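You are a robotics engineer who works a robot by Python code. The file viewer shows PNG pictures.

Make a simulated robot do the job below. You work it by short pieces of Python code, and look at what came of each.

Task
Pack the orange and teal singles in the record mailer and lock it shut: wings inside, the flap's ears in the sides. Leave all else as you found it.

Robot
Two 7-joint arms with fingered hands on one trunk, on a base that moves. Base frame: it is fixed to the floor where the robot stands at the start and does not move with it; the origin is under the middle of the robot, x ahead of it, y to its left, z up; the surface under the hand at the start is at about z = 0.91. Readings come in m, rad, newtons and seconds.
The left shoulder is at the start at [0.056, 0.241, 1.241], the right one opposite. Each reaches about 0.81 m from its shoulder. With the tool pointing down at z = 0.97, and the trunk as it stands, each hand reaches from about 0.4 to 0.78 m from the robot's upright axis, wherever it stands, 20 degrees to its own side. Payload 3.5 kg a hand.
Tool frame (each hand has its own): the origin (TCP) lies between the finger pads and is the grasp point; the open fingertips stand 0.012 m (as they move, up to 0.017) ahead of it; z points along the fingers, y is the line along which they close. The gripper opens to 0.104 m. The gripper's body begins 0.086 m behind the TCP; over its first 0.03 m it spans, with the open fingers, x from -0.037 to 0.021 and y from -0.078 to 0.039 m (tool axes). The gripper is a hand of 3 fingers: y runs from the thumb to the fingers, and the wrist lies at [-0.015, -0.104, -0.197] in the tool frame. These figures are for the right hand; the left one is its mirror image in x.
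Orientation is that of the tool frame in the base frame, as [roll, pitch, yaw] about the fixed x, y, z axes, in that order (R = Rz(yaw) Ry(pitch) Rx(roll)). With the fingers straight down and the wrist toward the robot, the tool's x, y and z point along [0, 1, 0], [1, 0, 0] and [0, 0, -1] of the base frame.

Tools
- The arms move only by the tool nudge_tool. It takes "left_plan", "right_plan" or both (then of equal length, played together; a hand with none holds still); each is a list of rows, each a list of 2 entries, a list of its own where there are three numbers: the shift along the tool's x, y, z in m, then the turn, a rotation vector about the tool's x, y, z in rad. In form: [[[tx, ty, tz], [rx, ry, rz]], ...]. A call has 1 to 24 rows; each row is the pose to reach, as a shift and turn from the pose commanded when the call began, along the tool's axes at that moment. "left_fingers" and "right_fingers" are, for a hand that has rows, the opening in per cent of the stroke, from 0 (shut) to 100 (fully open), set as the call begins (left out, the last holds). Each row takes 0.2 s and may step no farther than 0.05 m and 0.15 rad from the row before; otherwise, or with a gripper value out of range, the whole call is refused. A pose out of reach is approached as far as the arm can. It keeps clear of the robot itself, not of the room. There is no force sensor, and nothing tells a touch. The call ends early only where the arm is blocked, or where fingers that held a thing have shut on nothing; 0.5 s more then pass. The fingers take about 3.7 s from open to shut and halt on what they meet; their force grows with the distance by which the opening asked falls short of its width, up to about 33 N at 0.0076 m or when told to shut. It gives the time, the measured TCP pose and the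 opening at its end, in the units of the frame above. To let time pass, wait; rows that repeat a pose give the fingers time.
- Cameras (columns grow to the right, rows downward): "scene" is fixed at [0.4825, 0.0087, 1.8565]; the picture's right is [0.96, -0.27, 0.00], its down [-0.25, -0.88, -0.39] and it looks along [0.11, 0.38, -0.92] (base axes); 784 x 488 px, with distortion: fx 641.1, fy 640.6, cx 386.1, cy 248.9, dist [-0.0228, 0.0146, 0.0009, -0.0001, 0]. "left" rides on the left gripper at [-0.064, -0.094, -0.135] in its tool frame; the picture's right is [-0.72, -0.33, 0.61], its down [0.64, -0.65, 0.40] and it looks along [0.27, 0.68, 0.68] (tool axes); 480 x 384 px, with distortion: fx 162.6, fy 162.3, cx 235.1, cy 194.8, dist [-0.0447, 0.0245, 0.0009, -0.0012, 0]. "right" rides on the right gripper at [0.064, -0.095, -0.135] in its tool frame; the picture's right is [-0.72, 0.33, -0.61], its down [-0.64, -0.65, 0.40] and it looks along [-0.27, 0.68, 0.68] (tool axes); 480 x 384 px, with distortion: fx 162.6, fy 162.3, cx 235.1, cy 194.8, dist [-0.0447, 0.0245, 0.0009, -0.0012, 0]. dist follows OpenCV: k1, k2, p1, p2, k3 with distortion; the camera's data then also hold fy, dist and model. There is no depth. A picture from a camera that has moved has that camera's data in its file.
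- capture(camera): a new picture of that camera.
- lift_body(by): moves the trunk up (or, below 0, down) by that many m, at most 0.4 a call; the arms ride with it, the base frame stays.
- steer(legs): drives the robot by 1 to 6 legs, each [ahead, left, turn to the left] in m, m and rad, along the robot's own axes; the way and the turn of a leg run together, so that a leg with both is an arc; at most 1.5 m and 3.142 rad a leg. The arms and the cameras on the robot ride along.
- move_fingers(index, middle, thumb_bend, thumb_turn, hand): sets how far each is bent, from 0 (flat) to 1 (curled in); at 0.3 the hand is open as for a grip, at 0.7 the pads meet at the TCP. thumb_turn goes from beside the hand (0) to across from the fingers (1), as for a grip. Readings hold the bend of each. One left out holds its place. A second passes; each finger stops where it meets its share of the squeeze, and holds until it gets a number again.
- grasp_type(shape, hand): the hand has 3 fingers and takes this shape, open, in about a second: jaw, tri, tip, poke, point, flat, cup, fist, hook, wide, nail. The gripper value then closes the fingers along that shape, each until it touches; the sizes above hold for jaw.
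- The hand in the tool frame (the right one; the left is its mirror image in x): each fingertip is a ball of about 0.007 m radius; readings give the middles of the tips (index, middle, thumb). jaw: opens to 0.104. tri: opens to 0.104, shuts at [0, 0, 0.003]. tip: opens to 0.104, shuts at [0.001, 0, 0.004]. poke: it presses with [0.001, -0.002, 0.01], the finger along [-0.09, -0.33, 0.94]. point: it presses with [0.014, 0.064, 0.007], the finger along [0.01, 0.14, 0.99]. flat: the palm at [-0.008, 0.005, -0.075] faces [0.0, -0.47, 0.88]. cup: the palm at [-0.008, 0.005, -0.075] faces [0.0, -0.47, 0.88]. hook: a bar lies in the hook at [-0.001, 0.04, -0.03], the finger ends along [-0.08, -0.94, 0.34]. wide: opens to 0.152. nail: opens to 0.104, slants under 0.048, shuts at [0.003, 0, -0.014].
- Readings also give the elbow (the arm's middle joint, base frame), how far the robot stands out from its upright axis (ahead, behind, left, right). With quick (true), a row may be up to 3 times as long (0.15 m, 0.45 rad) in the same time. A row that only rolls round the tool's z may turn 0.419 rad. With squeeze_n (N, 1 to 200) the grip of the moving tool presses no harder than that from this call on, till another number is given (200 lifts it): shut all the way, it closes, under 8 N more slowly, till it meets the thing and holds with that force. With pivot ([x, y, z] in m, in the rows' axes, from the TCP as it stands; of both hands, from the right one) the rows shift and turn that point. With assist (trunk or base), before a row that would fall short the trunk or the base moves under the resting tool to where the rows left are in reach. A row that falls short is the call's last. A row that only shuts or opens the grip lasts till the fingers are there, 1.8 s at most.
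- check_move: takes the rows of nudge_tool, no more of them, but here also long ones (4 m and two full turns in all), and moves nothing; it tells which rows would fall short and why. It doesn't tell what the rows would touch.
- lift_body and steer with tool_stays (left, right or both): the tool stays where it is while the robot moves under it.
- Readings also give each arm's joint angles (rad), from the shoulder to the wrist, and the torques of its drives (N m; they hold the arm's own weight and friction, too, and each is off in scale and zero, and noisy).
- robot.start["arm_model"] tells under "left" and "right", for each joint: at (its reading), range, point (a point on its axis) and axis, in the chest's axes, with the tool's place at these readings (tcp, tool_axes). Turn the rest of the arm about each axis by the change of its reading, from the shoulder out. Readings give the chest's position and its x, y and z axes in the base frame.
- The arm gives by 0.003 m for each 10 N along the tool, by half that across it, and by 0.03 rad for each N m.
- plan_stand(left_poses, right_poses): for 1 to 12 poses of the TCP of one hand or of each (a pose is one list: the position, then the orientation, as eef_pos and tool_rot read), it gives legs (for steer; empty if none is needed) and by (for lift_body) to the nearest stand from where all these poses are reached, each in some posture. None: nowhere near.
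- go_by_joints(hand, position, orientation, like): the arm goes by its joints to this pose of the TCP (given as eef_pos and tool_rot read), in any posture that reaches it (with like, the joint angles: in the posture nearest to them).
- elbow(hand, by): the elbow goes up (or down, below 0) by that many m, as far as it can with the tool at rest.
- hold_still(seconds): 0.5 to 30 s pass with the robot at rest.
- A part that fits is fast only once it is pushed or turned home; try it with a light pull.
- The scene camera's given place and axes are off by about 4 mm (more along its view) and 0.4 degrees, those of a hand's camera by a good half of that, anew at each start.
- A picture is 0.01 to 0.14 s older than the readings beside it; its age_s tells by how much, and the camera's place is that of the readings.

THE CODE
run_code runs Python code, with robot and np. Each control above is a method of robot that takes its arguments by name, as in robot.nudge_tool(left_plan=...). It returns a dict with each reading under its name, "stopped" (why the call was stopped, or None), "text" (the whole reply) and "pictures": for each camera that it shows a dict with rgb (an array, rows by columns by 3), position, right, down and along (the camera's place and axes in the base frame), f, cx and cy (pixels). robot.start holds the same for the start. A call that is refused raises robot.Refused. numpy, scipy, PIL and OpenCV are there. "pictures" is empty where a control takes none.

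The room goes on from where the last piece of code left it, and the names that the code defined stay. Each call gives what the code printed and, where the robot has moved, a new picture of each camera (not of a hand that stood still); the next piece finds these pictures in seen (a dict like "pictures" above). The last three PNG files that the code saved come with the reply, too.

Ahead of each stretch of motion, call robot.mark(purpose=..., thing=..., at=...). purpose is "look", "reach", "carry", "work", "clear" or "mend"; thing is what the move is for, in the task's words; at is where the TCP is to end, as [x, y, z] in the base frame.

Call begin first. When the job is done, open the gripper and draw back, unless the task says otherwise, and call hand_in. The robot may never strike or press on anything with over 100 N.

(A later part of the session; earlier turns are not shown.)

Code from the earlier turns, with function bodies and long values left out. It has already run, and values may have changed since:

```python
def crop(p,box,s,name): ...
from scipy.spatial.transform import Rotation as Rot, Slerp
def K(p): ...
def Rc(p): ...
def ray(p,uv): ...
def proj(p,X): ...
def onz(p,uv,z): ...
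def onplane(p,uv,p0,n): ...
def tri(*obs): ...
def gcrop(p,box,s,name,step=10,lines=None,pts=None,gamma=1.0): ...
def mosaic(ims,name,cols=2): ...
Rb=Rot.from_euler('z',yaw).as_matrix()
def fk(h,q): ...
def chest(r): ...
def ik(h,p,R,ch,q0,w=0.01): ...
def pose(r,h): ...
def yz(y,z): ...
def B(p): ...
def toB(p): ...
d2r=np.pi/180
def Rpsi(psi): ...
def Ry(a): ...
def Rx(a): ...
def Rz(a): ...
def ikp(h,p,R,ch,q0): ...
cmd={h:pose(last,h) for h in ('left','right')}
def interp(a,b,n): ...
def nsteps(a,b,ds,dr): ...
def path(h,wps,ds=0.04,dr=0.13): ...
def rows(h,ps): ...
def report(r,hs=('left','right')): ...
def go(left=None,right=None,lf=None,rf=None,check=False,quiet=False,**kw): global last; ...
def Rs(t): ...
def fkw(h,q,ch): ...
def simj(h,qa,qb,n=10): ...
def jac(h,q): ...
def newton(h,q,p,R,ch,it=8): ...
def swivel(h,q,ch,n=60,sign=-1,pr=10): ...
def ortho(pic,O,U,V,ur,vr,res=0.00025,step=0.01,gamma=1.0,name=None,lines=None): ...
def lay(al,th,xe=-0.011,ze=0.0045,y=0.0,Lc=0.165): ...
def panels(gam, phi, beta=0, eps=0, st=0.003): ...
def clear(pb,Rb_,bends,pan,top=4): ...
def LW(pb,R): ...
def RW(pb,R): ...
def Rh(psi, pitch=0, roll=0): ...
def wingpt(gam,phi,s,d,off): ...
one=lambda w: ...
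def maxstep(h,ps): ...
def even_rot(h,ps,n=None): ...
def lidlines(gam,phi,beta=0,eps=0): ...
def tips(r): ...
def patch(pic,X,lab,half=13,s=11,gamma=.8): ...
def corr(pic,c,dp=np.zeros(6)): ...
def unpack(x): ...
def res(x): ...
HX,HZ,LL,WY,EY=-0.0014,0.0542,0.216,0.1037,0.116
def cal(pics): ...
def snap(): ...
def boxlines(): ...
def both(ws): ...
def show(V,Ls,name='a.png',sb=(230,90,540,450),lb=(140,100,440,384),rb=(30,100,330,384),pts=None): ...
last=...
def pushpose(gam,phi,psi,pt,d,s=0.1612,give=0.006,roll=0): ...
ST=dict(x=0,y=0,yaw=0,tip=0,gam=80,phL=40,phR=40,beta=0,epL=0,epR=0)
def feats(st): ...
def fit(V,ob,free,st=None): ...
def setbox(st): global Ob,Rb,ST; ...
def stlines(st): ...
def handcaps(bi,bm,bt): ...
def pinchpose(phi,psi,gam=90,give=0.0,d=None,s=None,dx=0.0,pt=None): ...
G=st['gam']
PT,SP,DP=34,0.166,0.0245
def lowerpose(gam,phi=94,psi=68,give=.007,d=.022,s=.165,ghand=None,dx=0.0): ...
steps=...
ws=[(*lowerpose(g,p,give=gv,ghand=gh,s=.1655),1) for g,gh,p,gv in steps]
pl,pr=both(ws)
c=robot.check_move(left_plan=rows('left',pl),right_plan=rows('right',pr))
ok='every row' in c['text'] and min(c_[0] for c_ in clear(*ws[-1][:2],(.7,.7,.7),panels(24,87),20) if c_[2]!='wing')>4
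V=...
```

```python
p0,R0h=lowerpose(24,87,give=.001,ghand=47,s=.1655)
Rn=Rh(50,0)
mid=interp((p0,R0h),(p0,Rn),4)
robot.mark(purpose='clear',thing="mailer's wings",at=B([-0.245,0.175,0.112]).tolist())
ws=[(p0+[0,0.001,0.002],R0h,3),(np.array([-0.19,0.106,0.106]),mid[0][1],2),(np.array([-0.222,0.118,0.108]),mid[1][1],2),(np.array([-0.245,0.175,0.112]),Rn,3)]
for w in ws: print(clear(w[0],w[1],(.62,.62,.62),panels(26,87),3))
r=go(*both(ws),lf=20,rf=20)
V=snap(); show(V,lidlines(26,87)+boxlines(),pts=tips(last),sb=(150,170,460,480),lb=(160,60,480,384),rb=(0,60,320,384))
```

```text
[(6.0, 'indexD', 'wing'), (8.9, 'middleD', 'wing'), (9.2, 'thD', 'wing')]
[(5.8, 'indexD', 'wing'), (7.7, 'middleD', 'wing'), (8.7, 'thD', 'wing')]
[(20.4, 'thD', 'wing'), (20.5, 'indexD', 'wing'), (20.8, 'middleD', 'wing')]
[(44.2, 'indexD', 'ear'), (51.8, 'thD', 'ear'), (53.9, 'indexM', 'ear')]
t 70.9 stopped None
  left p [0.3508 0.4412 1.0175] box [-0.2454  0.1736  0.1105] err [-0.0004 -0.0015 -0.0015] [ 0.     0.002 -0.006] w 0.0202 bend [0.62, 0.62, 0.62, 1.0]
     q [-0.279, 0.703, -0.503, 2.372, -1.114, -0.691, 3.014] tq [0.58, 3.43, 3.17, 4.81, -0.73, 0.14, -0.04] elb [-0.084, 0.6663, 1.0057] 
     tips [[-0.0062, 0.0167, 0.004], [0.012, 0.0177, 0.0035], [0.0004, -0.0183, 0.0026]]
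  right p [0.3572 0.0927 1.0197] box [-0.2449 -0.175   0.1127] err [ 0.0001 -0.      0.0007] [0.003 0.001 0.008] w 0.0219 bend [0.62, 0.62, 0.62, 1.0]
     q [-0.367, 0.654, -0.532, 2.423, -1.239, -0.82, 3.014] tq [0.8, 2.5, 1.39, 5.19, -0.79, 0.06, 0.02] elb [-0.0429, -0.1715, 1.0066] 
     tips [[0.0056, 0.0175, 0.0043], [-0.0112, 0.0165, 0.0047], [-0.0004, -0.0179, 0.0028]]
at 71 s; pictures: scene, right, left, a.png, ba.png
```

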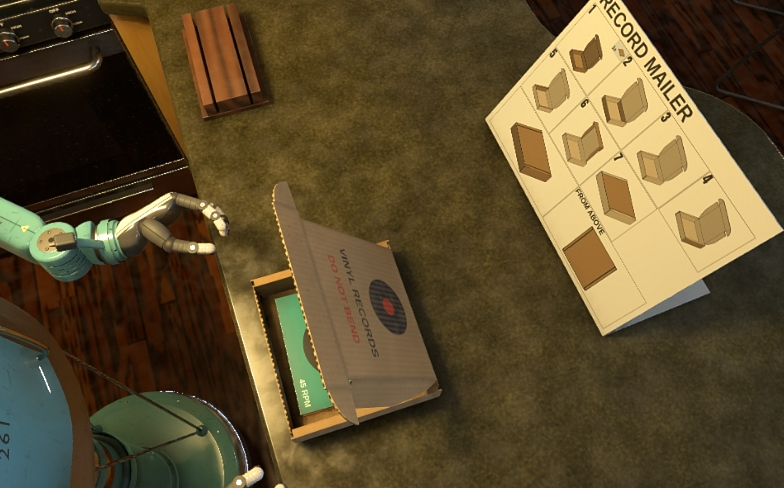

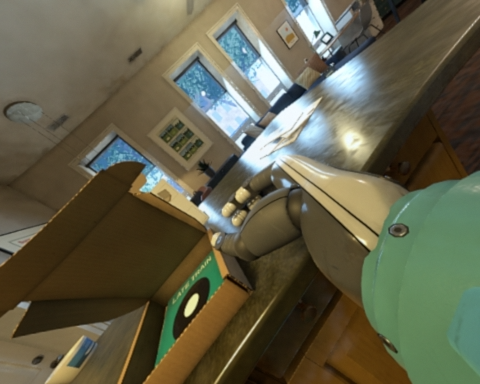

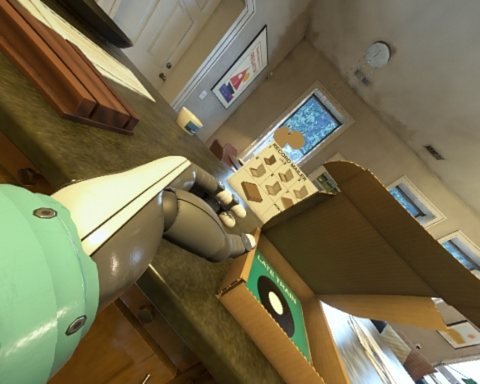

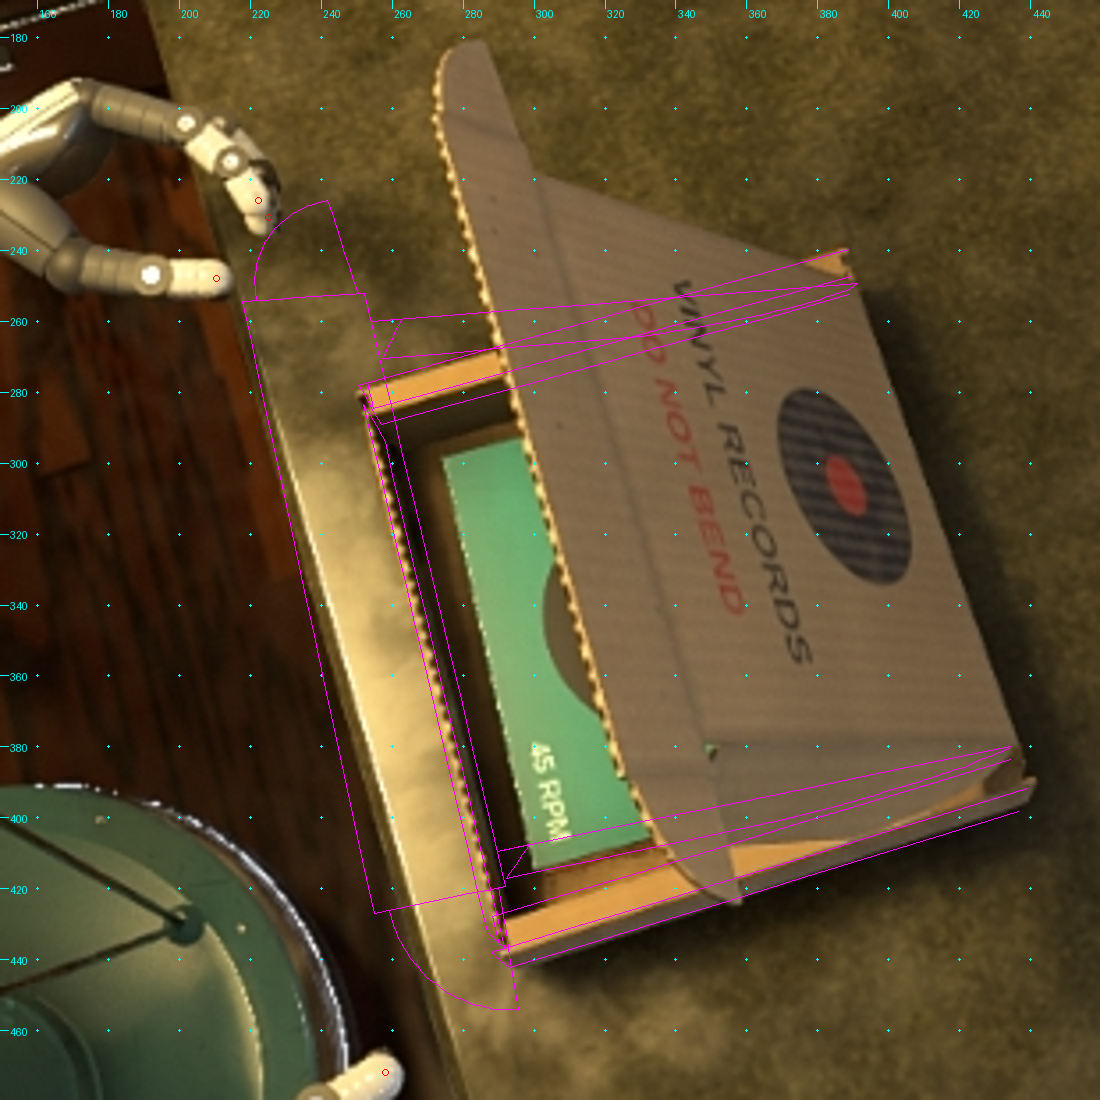

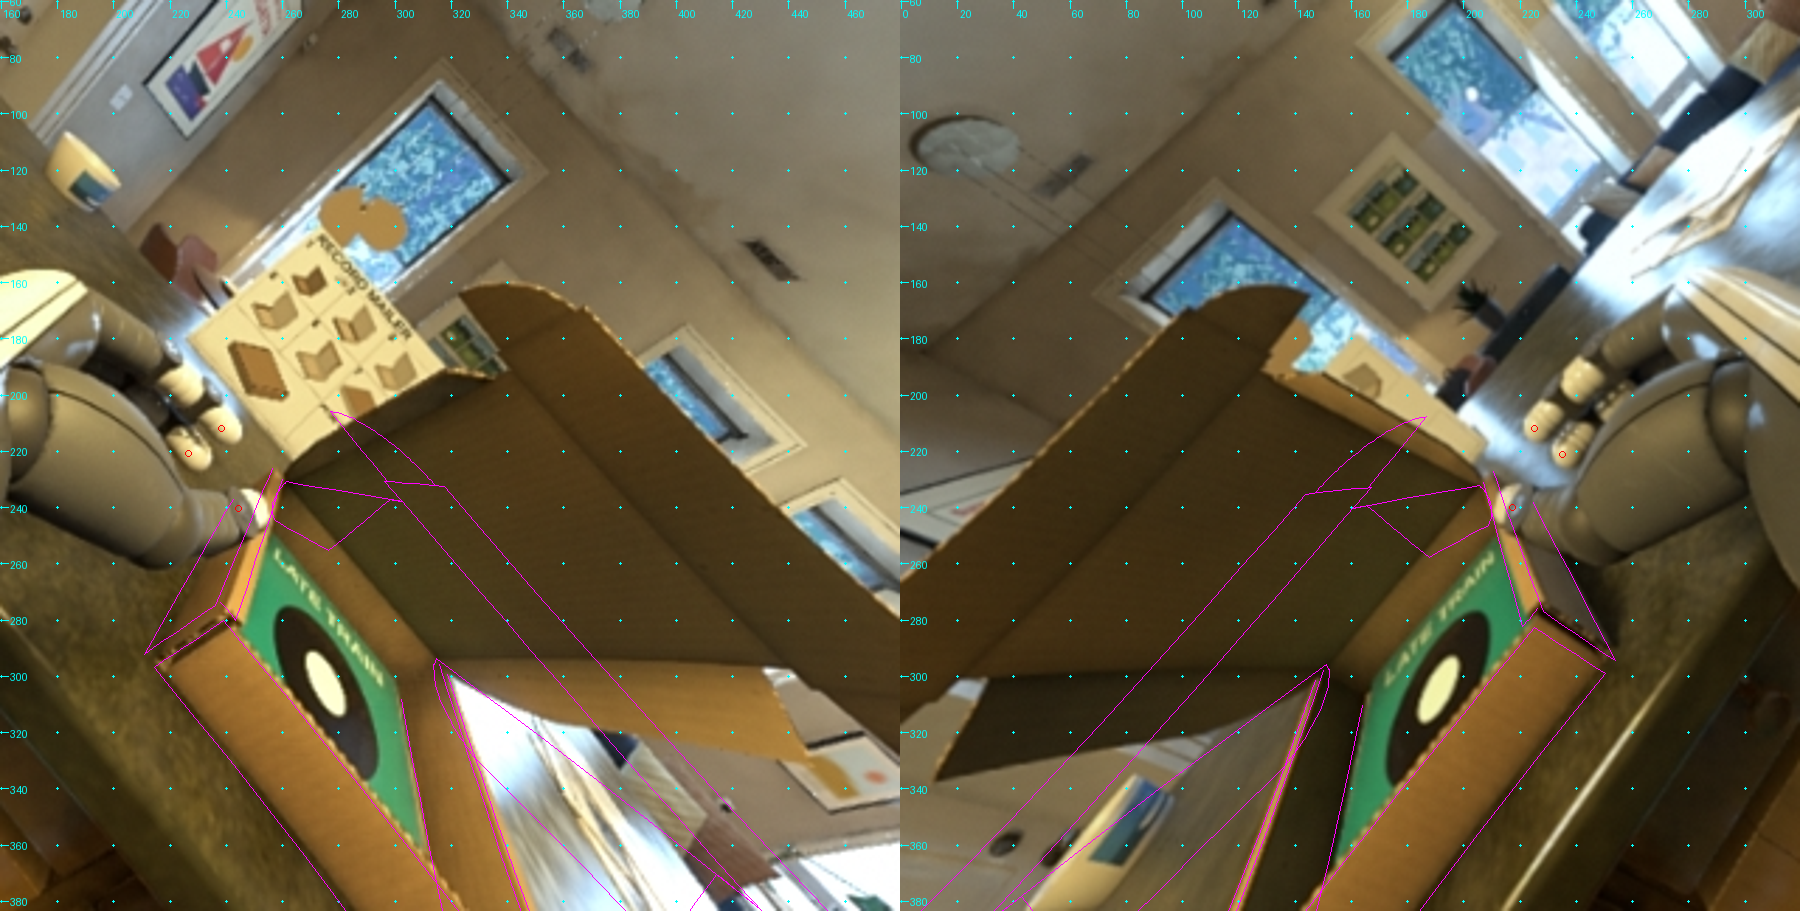

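```python
V13=V
ob={'scene':{'FoL':(250,279),'FoR':(290.5,438.5),'BoR':(441.5,390.5),'earL':(286,181),'earR':(358.5,424.5),'flapR':(325,389)},
'left':{'earL':(322.5,164),'flapL':(367.5,168),'wrootL':(335,194),'wingL':(318,191),'wingR':(448,329.5),'wrootR':(431,297),'FwL':(240.5,281.5)},
'right':{'earR':(145,164),'flapR':(104.5,168.5),'wingR':(147,192),'wingL':(12.5,337),'wrootL':(32,300.5),'FwR':(225,283)}}
st=fit(V,ob,['x','y','yaw','gam','phL','phR'],{**ST,'gam':55,'phL':55,'phR':55}); setbox(st)
show(V,stlines(st),sb=(230,170,460,450),lb=(200,150,460,384),rb=(0,150,260,384))
mosaic([gcrop(V['scene'],(385,355,450,420),10,None,gamma=.7),gcrop(V['left'],(295,275,360,340),10,None,gamma=.7),gcrop(V['right'],(110,275,175,340),10,None,gamma=.5),gcrop(V['right'],(170,195,235,260),10,None,gamma=.6)],'c.png')
```

```text
{'x': -9.68, 'y': -12.5, 'yaw': -2.6, 'tip': 0, 'gam': 56.66, 'phL': 52.14, 'phR': 52.26, 'beta': 0, 'epL': 0, 'epR': 0}
[('s', 'FoL', [0.5, 0.9]), ('s', 'FoR', [-0.3, 0.9]), ('s', 'BoR', [-1.1, 0.4]), ('s', 'earL', [0.5, 0.3]), ('s', 'earR', [-1.1, 0.5]), ('s', 'flapR', [-0.8, -0.6]), ('l', 'earL', [-1.8, -0.7]), ('l', 'flapL', [-1.8, -0.2]), ('l', 'wrootL', [-0.9, -0.4]), ('l', 'wingL', [-0.1, 0.9]), ('l', 'wingR', [-2.9, 0.5]), ('l', 'wrootR', [-4.1, -2.5]), ('l', 'FwL', [-0.3, 0.6]), ('r', 'earR', [0.3, -0.6]), ('r', 'flapR', [-4.9, -1.1]), ('r', 'wingR', [1.1, -0.3]), ('r', 'wingL', [-1.8, -0.1]), ('r', 'wrootL', [0.2, -1.7]), ('r', 'FwR', [1.1, -3.1])]
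at 71 s; pictures: a.png, ba.png, c.png
```

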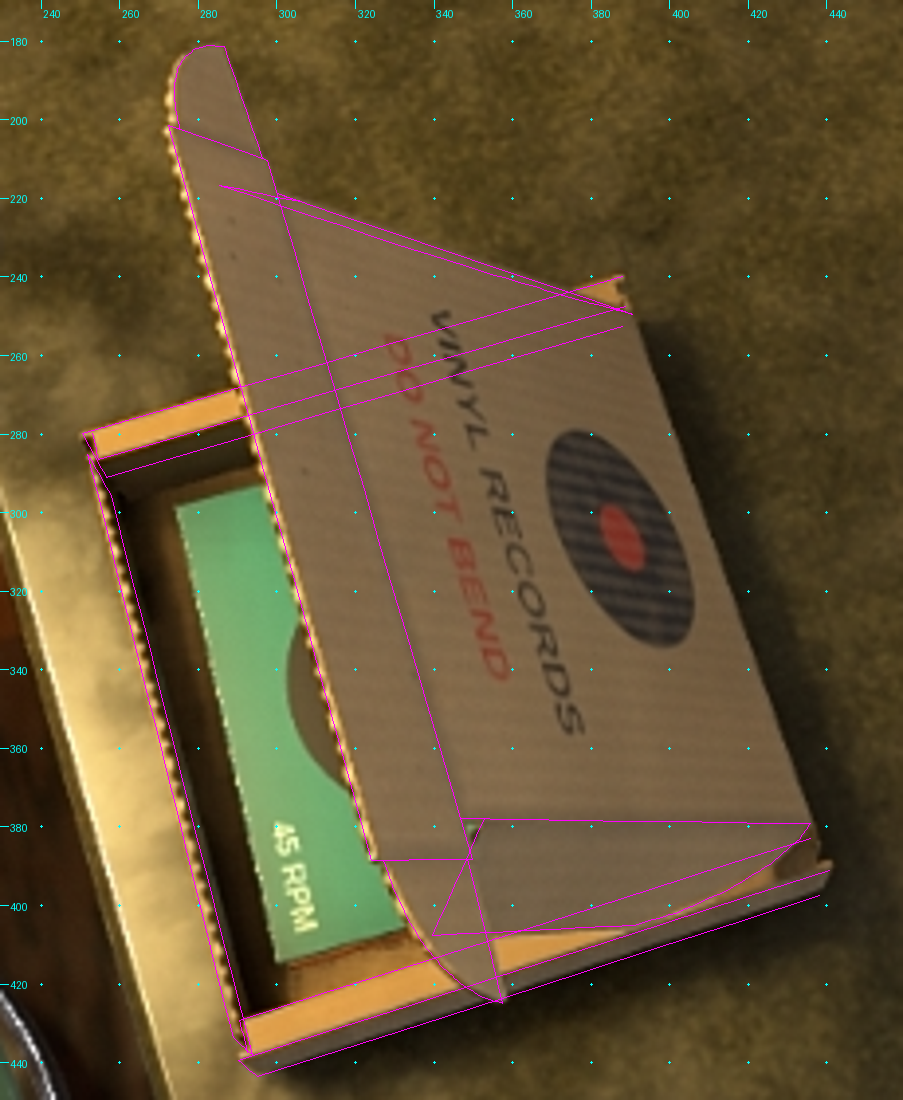

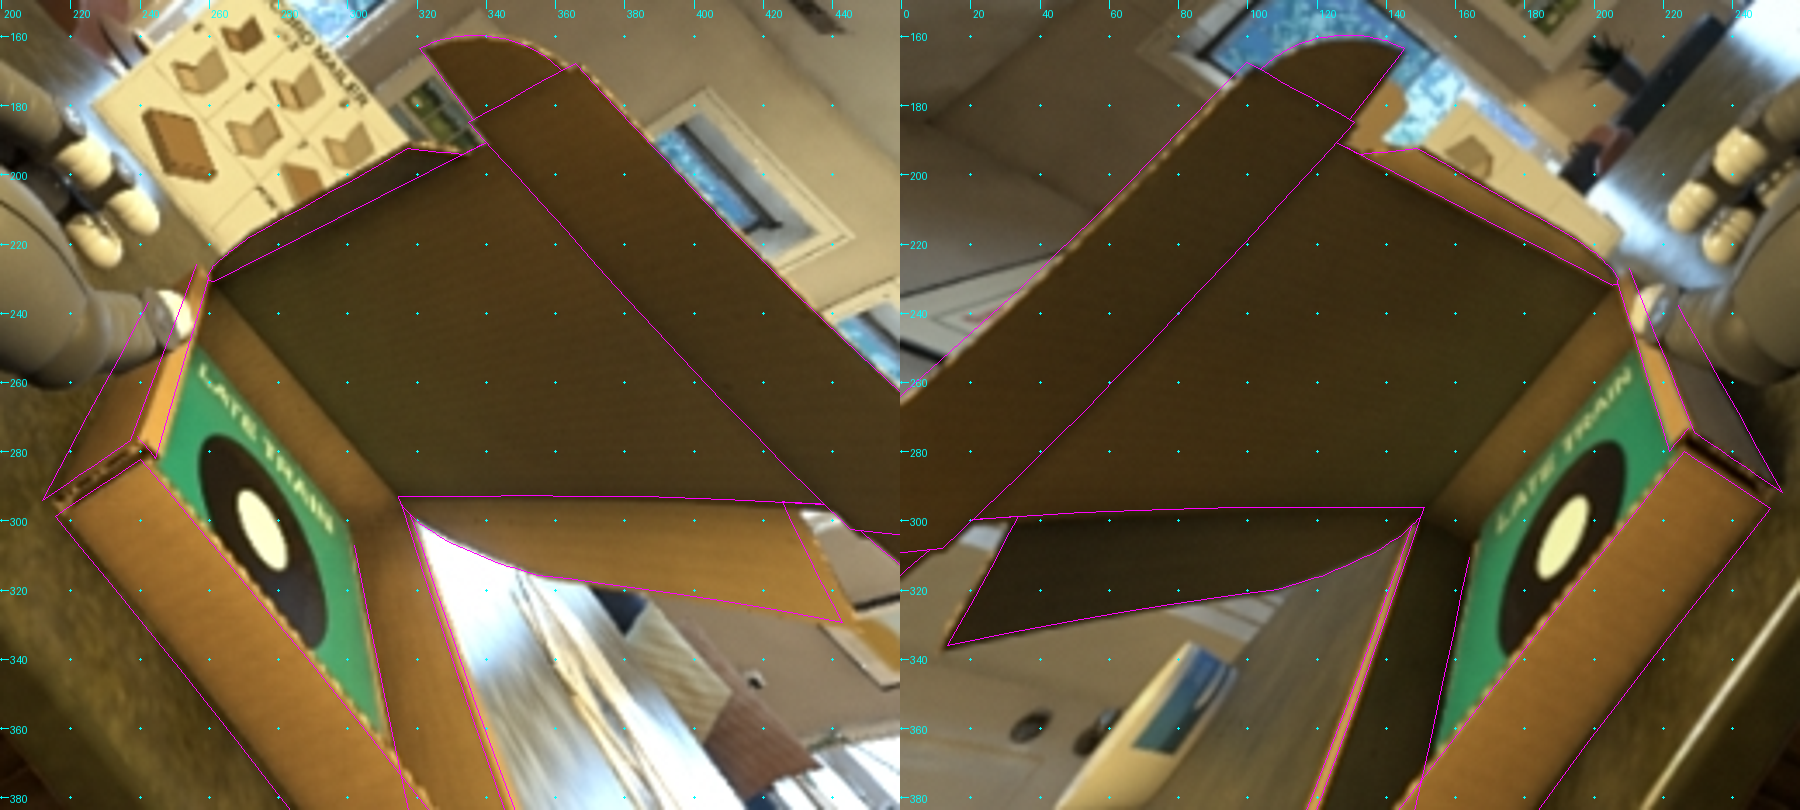

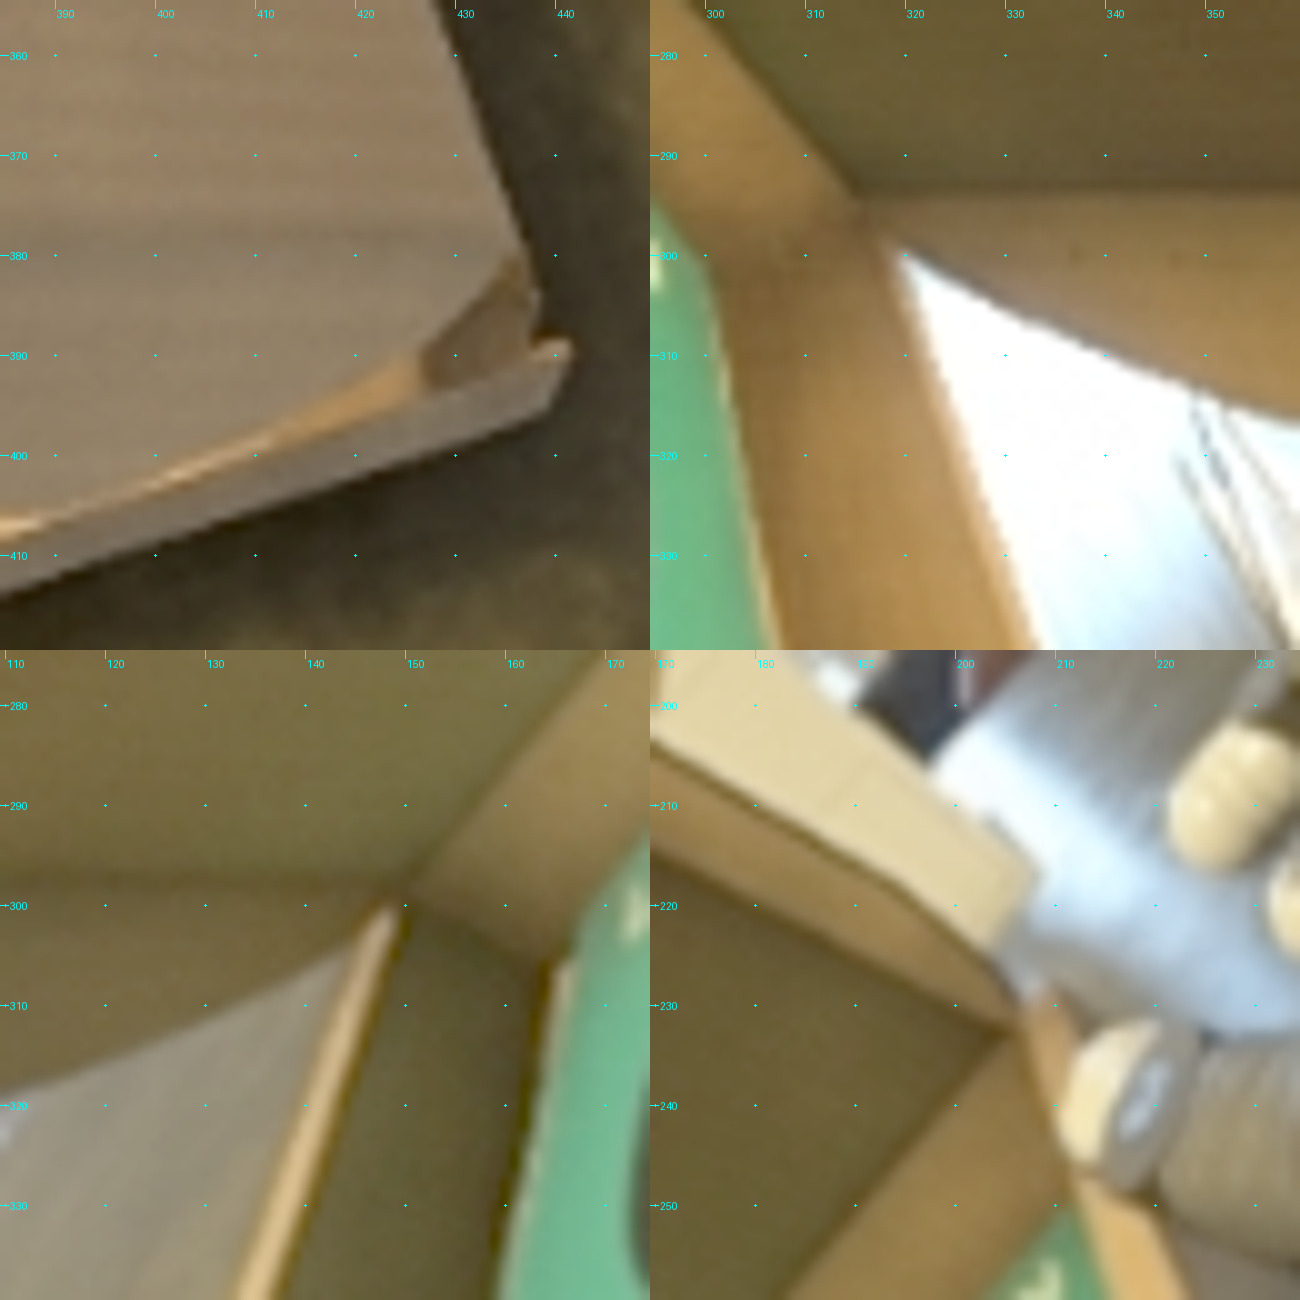

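```python
def Ra(psi,th): return Ry(th)@Rh(psi,0)
def flapframe(gam,beta):
    g=gam*d2r; s_=np.array([-np.cos(g),0,np.sin(g)]); n_=np.array([-np.sin(g),0,-np.cos(g)]); b=beta*d2r
    return np.array([HX,0,HZ])+LL*s_,np.cos(b)*s_+np.sin(b)*n_,-np.sin(b)*s_+np.cos(b)*n_
def earpt(gam,beta,eps,u,d,off=.0083):
    F,u_,v_=flapframe(gam,beta); Y=np.array([0,1.,0]); e=eps*d2r
    return F+u*u_+EY*Y+d*(np.cos(e)*Y+np.sin(e)*v_)+off*(np.sin(e)*Y-np.cos(e)*v_)
ch=chest(last); print(ch[0],toB(ch[0]))
for dz,dx in [(0,0),(0.1,0),(0,-0.05)]:
  c2=(ch[0]+np.array([dx,0,dz]),ch[1]); print('dz,dx',dz,dx)
  for nm,beta,eps,psi,th in [('flat',0,0,42,68),('90',0,90,42,68),('b25',25,90,42,45)]:
    R=Ra(psi,th); p=earpt(0,beta,eps,.021,.022)-R@np.array([-.006,.025,.004])
    F,u_,v_=flapframe(0,beta); t=p+R@np.array([0,-.0255,.003])-F
    for h,W in (('left',LW),('right',RW)):
        q,e1,e2,pts=ikp(h,*W(p,R),c2,np.array([0.5,.6,-.5,2.2,.3,-1.4,1.6]))
        print('  ',nm,h,q.round(2),round(e1,4),toB(pts[3]).round(2),'thumb u,y,v',np.round([t@u_,t[1],t@v_],4))
```

```text
[-0.0038  0.2436  1.2414] [-0.6042 -0.0099  0.3344]
dz,dx 0 0
   flat left [ 0.71  0.76 -0.77  2.41  0.84 -1.71  2.66] 0.0003 [-0.46  0.43  0.15] thumb u,y,v [ 0.0409  0.105  -0.0415]
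   flat right [ 0.63  0.76 -0.71  2.48  0.78 -1.78  2.74] 0.0006 [-0.43 -0.44  0.14] thumb u,y,v [ 0.0409  0.105  -0.0415]
   90 left [ 0.59  0.67 -0.76  2.37  0.69 -1.71  2.59] 0.0003 [-0.47  0.41  0.12] thumb u,y,v [ 0.0409  0.0913 -0.0112]
   90 right [ 0.5   0.66 -0.7   2.44  0.62 -1.78  2.66] 0.0004 [-0.45 -0.41  0.11] thumb u,y,v [ 0.0409  0.0913 -0.0112]
   b25 left [ 0.    0.41 -0.47  2.45  0.06 -1.38  2.13] 0.0003 [-0.6   0.34  0.05] thumb u,y,v [ 0.0397  0.0913 -0.0118]
   b25 right [-0.09  0.37 -0.45  2.5  -0.05 -1.4   2.16] 0.0005 [-0.6  -0.35  0.05] thumb u,y,v [ 0.0397  0.0913 -0.0118]
dz,dx 0.1 0
   flat left [ 0.26  0.56 -0.58  2.25  0.48 -1.58  2.32] 0.0001 [-0.54  0.38  0.18] thumb u,y,v [ 0.0409  0.105  -0.0415]
   flat right [ 0.16  0.53 -0.5   2.32  0.4  -1.63  2.35] 0.0002 [-0.53 -0.39  0.17] thumb u,y,v [ 0.0409  0.105  -0.0415]
   90 left [ 0.2   0.48 -0.58  2.18  0.38 -1.53  2.26] 0.0001 [-0.55  0.36  0.16] thumb u,y,v [ 0.0409  0.0913 -0.0112]
   90 right [ 0.09  0.44 -0.5   2.24  0.3  -1.56  2.28] 0.0001 [-0.54 -0.36  0.15] thumb u,y,v [ 0.0409  0.0913 -0.0112]
   b25 left [-0.14  0.39 -0.48  2.16 -0.03 -0.99  2.11] 0.0 [-0.64  0.33  0.15] thumb u,y,v [ 0.0397  0.0913 -0.0118]
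   b25 right [-0.23  0.35 -0.44  2.2  -0.13 -1.    2.16] 0.0 [-0.64 -0.34  0.15] thumb u,y,v [ 0.0397  0.0913 -0.0118]
dz,dx 0 -0.05
   flat left [ 0.82  0.71 -0.82  2.22  0.87 -1.65  2.58] 0.0001 [-0.48  0.42  0.16] thumb u,y,v [ 0.0409  0.105  -0.0415]
   flat right [ 0.72  0.74 -0.73  2.3   0.83 -1.71  2.65] 0.0002 [-0.46 -0.43  0.15] thumb u,y,v [ 0.0409  0.105  -0.0415]
   90 left [ 0.71  0.63 -0.79  2.18  0.74 -1.65  2.53] 0.0001 [-0.49  0.4   0.13] thumb u,y,v [ 0.0409  0.0913 -0.0112]
   90 right [ 0.61  0.65 -0.7   2.26  0.69 -1.71  2.59] 0.0002 [-0.47 -0.41  0.12] thumb u,y,v [ 0.0409  0.0913 -0.0112]
   b25 left [ 0.18  0.41 -0.5   2.29  0.14 -1.37  2.14] 0.0001 [-0.6   0.34  0.05] thumb u,y,v [ 0.0397  0.0913 -0.0118]
   b25 right [ 0.09  0.39 -0.44  2.36  0.06 -1.4   2.17] 0.0002 [-0.6  -0.35  0.05] thumb u,y,v [ 0.0397  0.0913 -0.0118]
at 71 s; pictures: none, as the robot has not moved
```

```python
G=ST['gam']; PT,SP,DP=34,0.170,0.0245
pp,Rp=lowerpose(G,52,54,0,DP,SP,ghand=G)
wdir=wingpt(G,52,SP,1,0)-wingpt(G,52,SP,0,0)
app=[(pp-Rp[:,2]*0.05+wdir*0.005,Rp,5),(pp-Rp[:,2]*0.02,Rp,2),(pp,Rp,2)]
fold=[(*lowerpose(G,a,b,g,d,SP,ghand=G),1) for a,b,g,d in [(57,60,.001,.0247),(63,64,.002,.0245),(70,67,.0035,.024),(77,68,.005,.023),(84,68,.0055,.0225),(90,68,.006,.022),(93,68,.007,.022)]]
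low=[(*lowerpose(g,p,give=gv,ghand=gh,s=SP-.0005),1) for g,gh,p,gv in [(54,54,94,.007),(51,52,94,.007),(47,50,94,.007),(43,49,94,.007),(39,49,94,.007),(35,49,94,.007),(31,49,94,.007),(27,49,94,.007),(24,49,93,.006),(22,49,90,.003),(21,49,87,.001)]]
pl,pr=both(app)
for p,R in pl: print(toB(p),clear(toB(p),Rb.T@R,(.62,.62,.62),panels(G,52),3))
pl,pr=both([(a,b,1) for a,b,_ in app]+fold+low)
c=robot.check_move(left_plan=rows('left',pl),right_plan=rows('right',pr)); print(c['text'])
print([c for c in clear(*low[-1][:2],(.7,.7,.7),panels(22,87),14) if c[2]!='wing'])
```

```text
[-0.2268  0.1719  0.1275] [(74.3, 'thD', 'wall'), (81.5, 'middleD', 'wall'), (82.9, 'thP', 'wall')]
[-0.2104  0.1657  0.143 ] [(82.6, 'thD', 'wall'), (84.7, 'indexD', 'wing'), (86.0, 'thP', 'wall')]
[-0.1939  0.1596  0.1585] [(62.7, 'indexD', 'wing'), (71.4, 'middleD', 'wing'), (72.7, 'indexM', 'wing')]
[-0.1775  0.1534  0.174 ] [(41.7, 'indexD', 'wing'), (50.5, 'middleD', 'wing'), (50.9, 'thD', 'wing')]
[-0.161   0.1472  0.1895] [(23.8, 'indexD', 'wing'), (28.1, 'thD', 'wing'), (32.1, 'middleD', 'wing')]
[-0.1463  0.1384  0.1891] [(12.3, 'indexD', 'wing'), (16.7, 'thD', 'wing'), (19.1, 'middleD', 'wing')]
[-0.1317  0.1295  0.1887] [(8.0, 'indexD', 'wing'), (9.5, 'middleD', 'wing'), (10.5, 'thD', 'wing')]
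[-0.123   0.1246  0.1877] [(8.0, 'middleD', 'wing'), (8.3, 'indexD', 'wing'), (10.2, 'thD', 'wing')]
[-0.1143  0.1198  0.1867] [(8.2, 'middleD', 'wing'), (8.6, 'indexD', 'wing'), (9.9, 'thD', 'wing')]
every row is in reach
left fingertips at the last pose, as now bent (base frame): [[0.432, 0.384, 1.012], [0.435, 0.388, 0.995], [0.423, 0.353, 0.998]]
right fingertips at the last pose, as now bent (base frame): [[0.44, 0.149, 1.013], [0.443, 0.146, 0.996], [0.429, 0.18, 0.998]]
[(9.2, 'indexD', 'lid'), (15.0, 'indexP', 'ear'), (16.3, 'indexM', 'lid'), (17.4, 'indexM', 'ear'), (18.0, 'thD', 'lid'), (19.8, 'cam', 'mid'), (23.9, 'indexP', 'flap')]
at 71 s; pictures: scene
```

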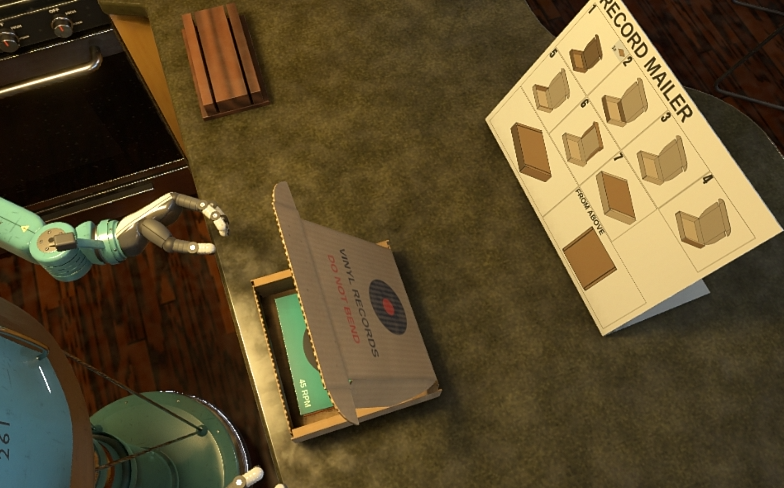

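```python
robot.mark(purpose='mend',thing="mailer's wings",at=LW(pp,Rp)[0].tolist())
r=go(*both(app),lf=18,rf=18,quiet=True)
r=go([cmd['left']],[cmd['right']],lf=0,rf=0,squeeze_n=24)
if not r['stopped']:
    robot.mark(purpose='work',thing="mailer's wings",at=LW(*fold[-1][:2])[0].tolist())
    r=go(*both(fold)); print(toB(np.array(tips(last))))
V=snap(); show(V,lidlines(G,88)+boxlines(),pts=tips(last),sb=(170,130,480,470))
```

```text
t 74.8 stopped None
  left p [0.4822 0.3879 1.0934] box [-0.114   0.1193  0.1864] err [ 0.0003 -0.0004 -0.0003] [-0.003  0.003  0.002] w 0.0 bend [0.7, 0.7, 0.7, 1.0]
     q [0.304, 0.325, -0.675, 2.145, -0.906, -0.944, 2.292] tq [7.31, -0.62, 2.7, 4.8, -0.61, 0.49, -0.01] elb [0.0713, 0.5692, 0.956] 
     tips [[-0.0073, 0.004, 0.0041], [0.0101, 0.006, 0.0028], [0.0002, -0.0071, 0.0017]]
  right p [0.4894 0.1483 1.0943] box [-0.1142 -0.1204  0.1873] err [ 0.0002 -0.0006  0.0006] [ 0.002  0.005 -0.   ] w 0.0004 bend [0.71, 0.71, 0.68, 1.0]
     q [0.248, 0.344, -0.648, 2.203, -0.963, -1.014, 2.293] tq [6.74, 0.63, 2.16, 5.85, -0.77, 0.72, 0.1] elb [0.1042, -0.0714, 0.955] 
     tips [[0.0063, 0.0037, 0.0038], [-0.0098, 0.0046, 0.004], [0.0004, -0.0084, 0.0021]]
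t 76.6 stopped None
  left p [0.4798 0.3725 1.0936] box [-0.1169  0.104   0.1866] err [-0.0004  0.008   0.0014] [-0.005  0.002  0.026] w 0.0 bend [0.66, 0.7, 0.72, 1.0]
     q [0.326, 0.113, -0.771, 2.033, -1.169, -1.194, 2.414] tq [6.6, -7.64, -6.27, 3.83, 1.23, 3.82, -0.2] elb [0.0821, 0.5072, 0.9513] 
     tips [[-0.0054, 0.0087, 0.0049], [0.0101, 0.006, 0.0028], [-0.0017, -0.0054, 0.0021]]
  right p [0.4859 0.1639 1.093 ] box [-0.1172 -0.1047  0.186 ] err [-0.0002 -0.0087  0.0008] [ 0.003 -0.001 -0.025] w 0.0005 bend [0.69, 0.71, 0.69, 1.0]
     q [0.335, 0.168, -0.799, 2.068, -1.199, -1.319, 2.438] tq [6.79, -6.63, -6.78, 4.66, 1.08, 4.58, -0.21] elb [0.1249, -0.0145, 0.9538] 
     tips [[0.0076, 0.0074, 0.0036], [-0.0098, 0.0046, 0.004], [0.0023, -0.007, 0.0017]]
[[-0.1097  0.1097  0.1934]
 [-0.1123  0.1109  0.1778]
 [-0.1164  0.098   0.1871]
 [-0.1117 -0.109   0.1948]
 [-0.1118 -0.1099  0.1772]
 [-0.1176 -0.0972  0.1868]]
at 77 s; pictures: scene, right, left, a.png, ba.png
```

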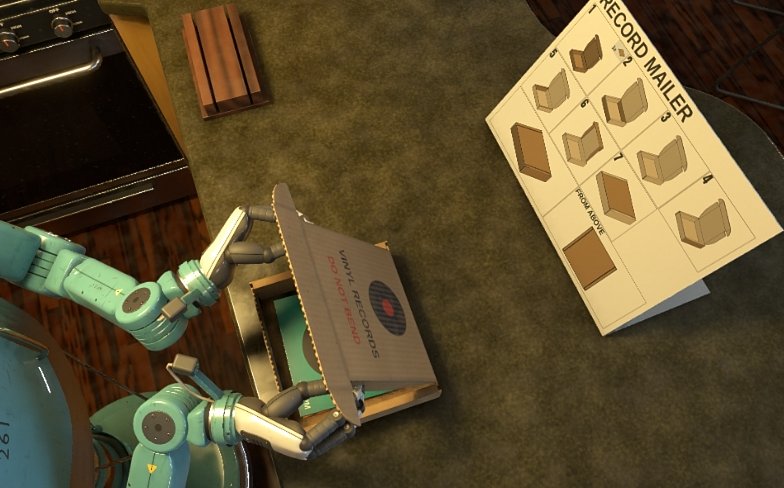

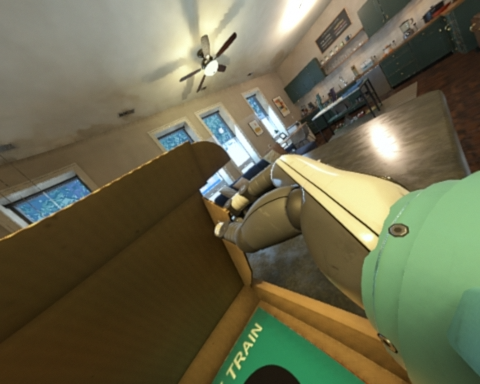

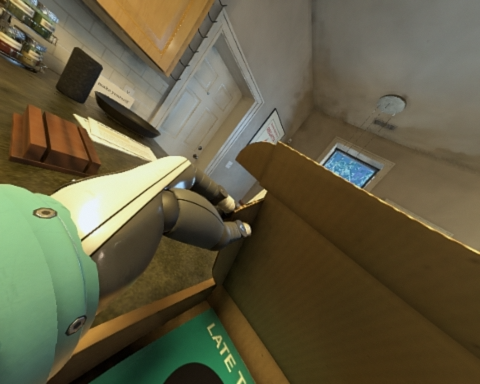

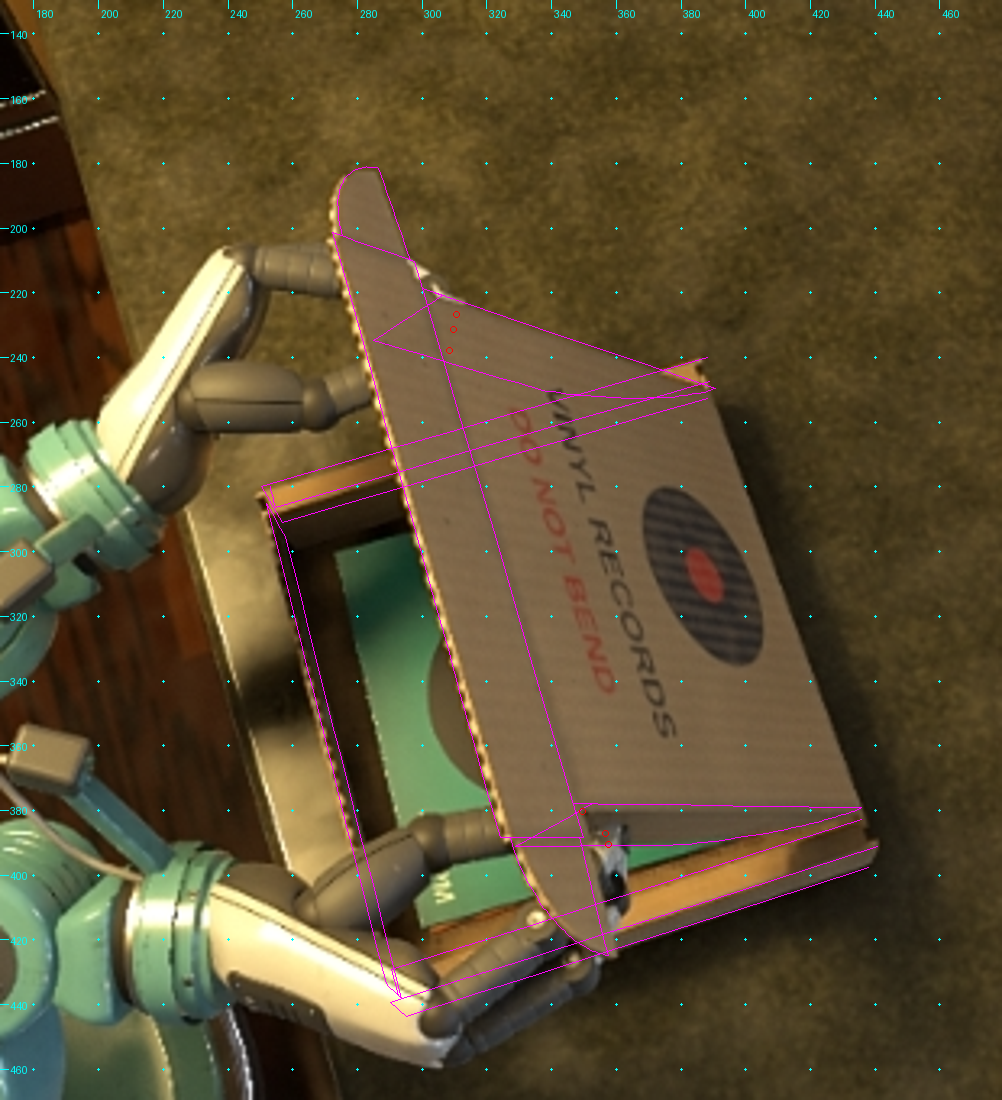

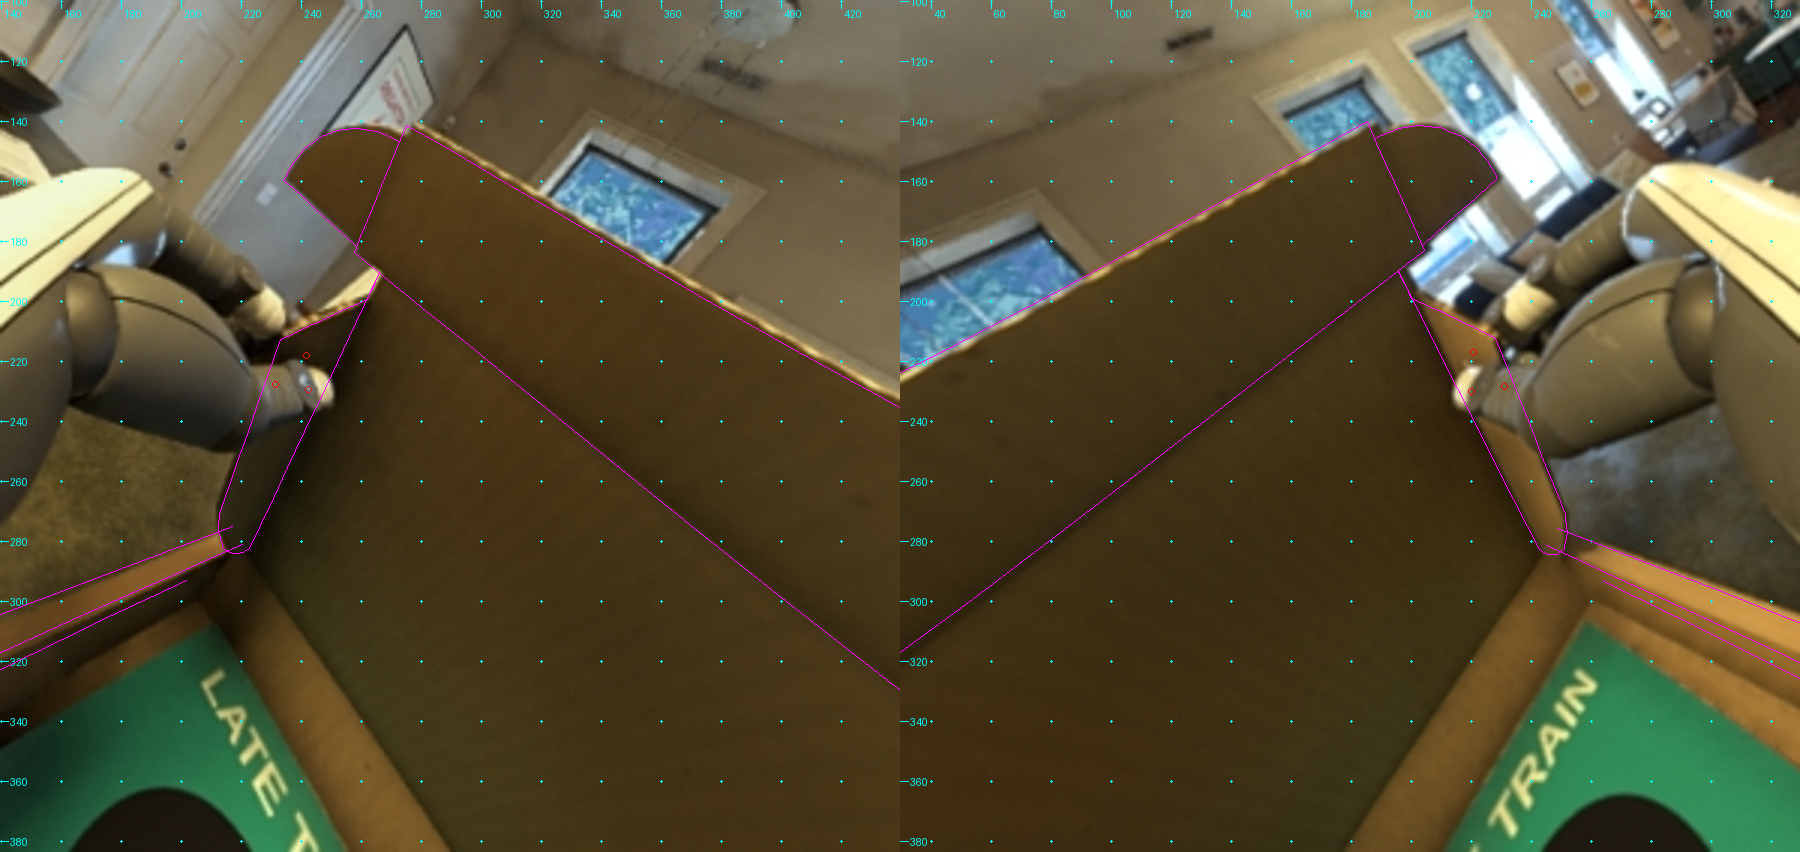

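```python
robot.mark(purpose='work',thing="mailer's lid",at=LW(*low[-1][:2])[0].tolist())
r=go(*both(low)); print(toB(np.array(tips(last))))
V=snap(); show(V,lidlines(23,87)+boxlines(),pts=tips(last),sb=(150,170,460,480))
p0,R0h=low[-1][:2]
def lidpt(gam,s,y,off=.0083):
    g=gam*d2r; return np.array([HX-s*np.cos(g)+off*np.sin(g),y,HZ+s*np.sin(g)+off*np.cos(g)])
Rtop=Ra(42,64); MT=np.array([.011,.025,.004])
def toppose(gam,off=.0083,s=.19,y=.075): return lidpt(gam,s,y,off)-Rtop@MT,Rtop
def rmix(t): return Slerp([0,1],Rot.from_matrix([R0h,Rtop]))(t).as_matrix()
around=[(p0+[0,0.001,0.002],R0h,3),(np.array([-0.197,0.107,0.102]),rmix(.05),2),(np.array([-0.232,0.125,0.102]),rmix(.15),2),(np.array([-0.242,0.19,0.112]),rmix(.35),3),(np.array([-0.228,0.208,0.17]),rmix(.65),3),(np.array([-0.205,0.15,0.21]),rmix(.9),3),(toppose(23,.035)[0],Rtop,3),(toppose(23,.016)[0],Rtop,2)]
pl,pr=both(around)
for p,R in pl[2:]: print(toB(p),clear(toB(p),Rb.T@R,(.56,.56,.56),panels(23,87),2))
print(maxstep('right',pr)); print(robot.check_move(right_plan=rows('right',pr+[RW(*toppose(0))]))['text'])
```

```text
t 79.3 stopped None
  left p [0.4249 0.3722 1.0062] box [-0.1717  0.1054  0.0992] err [-0.0007  0.0011  0.0042] [-0.006 -0.015  0.01 ] w 0.0 bend [0.66, 0.7, 0.71, 1.0]
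     q [0.148, 0.232, -0.892, 1.847, -1.581, -1.196, 2.96] tq [1.27, -1.61, -0.64, 2.61, 0.45, 1.02, -0.43] elb [0.0245, 0.5353, 0.9412] 
     tips [[-0.0056, 0.0091, 0.005], [0.011, 0.007, 0.0037], [-0.0017, -0.0054, 0.0021]]
  right p [0.4303 0.1607 1.0036] box [-0.1729 -0.1062  0.0966] err [-0.0017 -0.0019  0.0016] [ 0.005 -0.009 -0.009] w 0.0004 bend [0.7, 0.7, 0.69, 1.0]
     q [0.157, 0.271, -0.929, 1.869, -1.567, -1.328, 2.936] tq [3.81, -1.51, -0.59, 4.85, -0.4, 1.4, -0.26] elb [0.0725, -0.0483, 0.9416] 
     tips [[0.0076, 0.0074, 0.0036], [-0.0098, 0.0046, 0.004], [0.0023, -0.007, 0.0017]]
[[-0.1655  0.1112  0.1073]
 [-0.1645  0.1131  0.0907]
 [-0.1715  0.0994  0.0997]
 [-0.1686 -0.1104  0.1061]
 [-0.1662 -0.1113  0.0886]
 [-0.1735 -0.0987  0.0973]]
[-0.1711  0.1053  0.097 ] [(13.3, 'indexD', 'wing'), (14.7, 'indexP', 'ear')]
[-0.1841  0.1061  0.0995] [(11.5, 'indexP', 'ear'), (12.5, 'indexM', 'ear')]
[-0.197  0.107  0.102] [(11.7, 'indexM', 'ear'), (13.2, 'indexP', 'ear')]
[-0.2145  0.116   0.102 ] [(15.4, 'thD', 'wing'), (15.8, 'indexM', 'ear')]
[-0.232  0.125  0.102] [(23.2, 'indexM', 'ear'), (24.0, 'indexD', 'ear')]
[-0.2353  0.1467  0.1053] [(25.4, 'indexD', 'ear'), (31.3, 'indexM', 'ear')]
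[-0.2387  0.1683  0.1087] [(36.3, 'indexD', 'ear'), (37.4, 'thD', 'ear')]
[-0.242  0.19   0.112] [(39.1, 'thD', 'ear'), (45.0, 'thP', 'ear')]
[-0.2373  0.196   0.1313] [(26.9, 'thD', 'ear'), (36.3, 'thP', 'ear')]
[-0.2327  0.202   0.1507] [(27.3, 'thD', 'ear'), (40.3, 'thP', 'ear')]
[-0.228  0.208  0.17 ] [(40.2, 'thD', 'ear'), (54.7, 'thP', 'ear')]
[-0.2203  0.1887  0.1833] [(38.8, 'thD', 'ear'), (44.4, 'middleD', 'ear')]
[-0.2127  0.1693  0.1967] [(34.4, 'middleD', 'ear'), (44.6, 'indexD', 'ear')]
[-0.205  0.15   0.21 ] [(36.3, 'middleD', 'ear'), (43.2, 'middleM', 'ear')]
[-0.1907  0.1204  0.2015] [(29.6, 'middleM', 'ear'), (30.6, 'middleD', 'ear')]
[-0.1764  0.0908  0.1931] [(28.8, 'middleM', 'ear'), (29.2, 'middleM', 'flap')]
[-0.1621  0.0612  0.1846] [(23.8, 'middleM', 'lid'), (24.6, 'middleM', 'wing')]
[-0.1658  0.0612  0.1758] [(14.3, 'middleM', 'lid'), (15.3, 'middleD', 'lid')]
[-0.1695  0.0612  0.1671] [(4.8, 'middleM', 'lid'), (5.8, 'middleD', 'lid')]
(np.float64(0.0339414672900571), 0.14234193662059116)
right hand would fall short: row 10, 11, 12, 13, 14, 15, 16, 17, 18, 19, 20, 21, 22 (row 10: joint 4 at its end (1 is at the shoulder); short by 0.016 m and 0.07 rad; another posture of the arm reaches the last pose; with assist the robot looks for a place from which the rows are in reach)
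right fingertips at the last pose, as now bent (base frame): [[0.421, 0.204, 0.99], [0.405, 0.204, 0.983], [0.411, 0.211, 0.998]]
at 79 s; pictures: scene, right, left, a.png, ba.png
```

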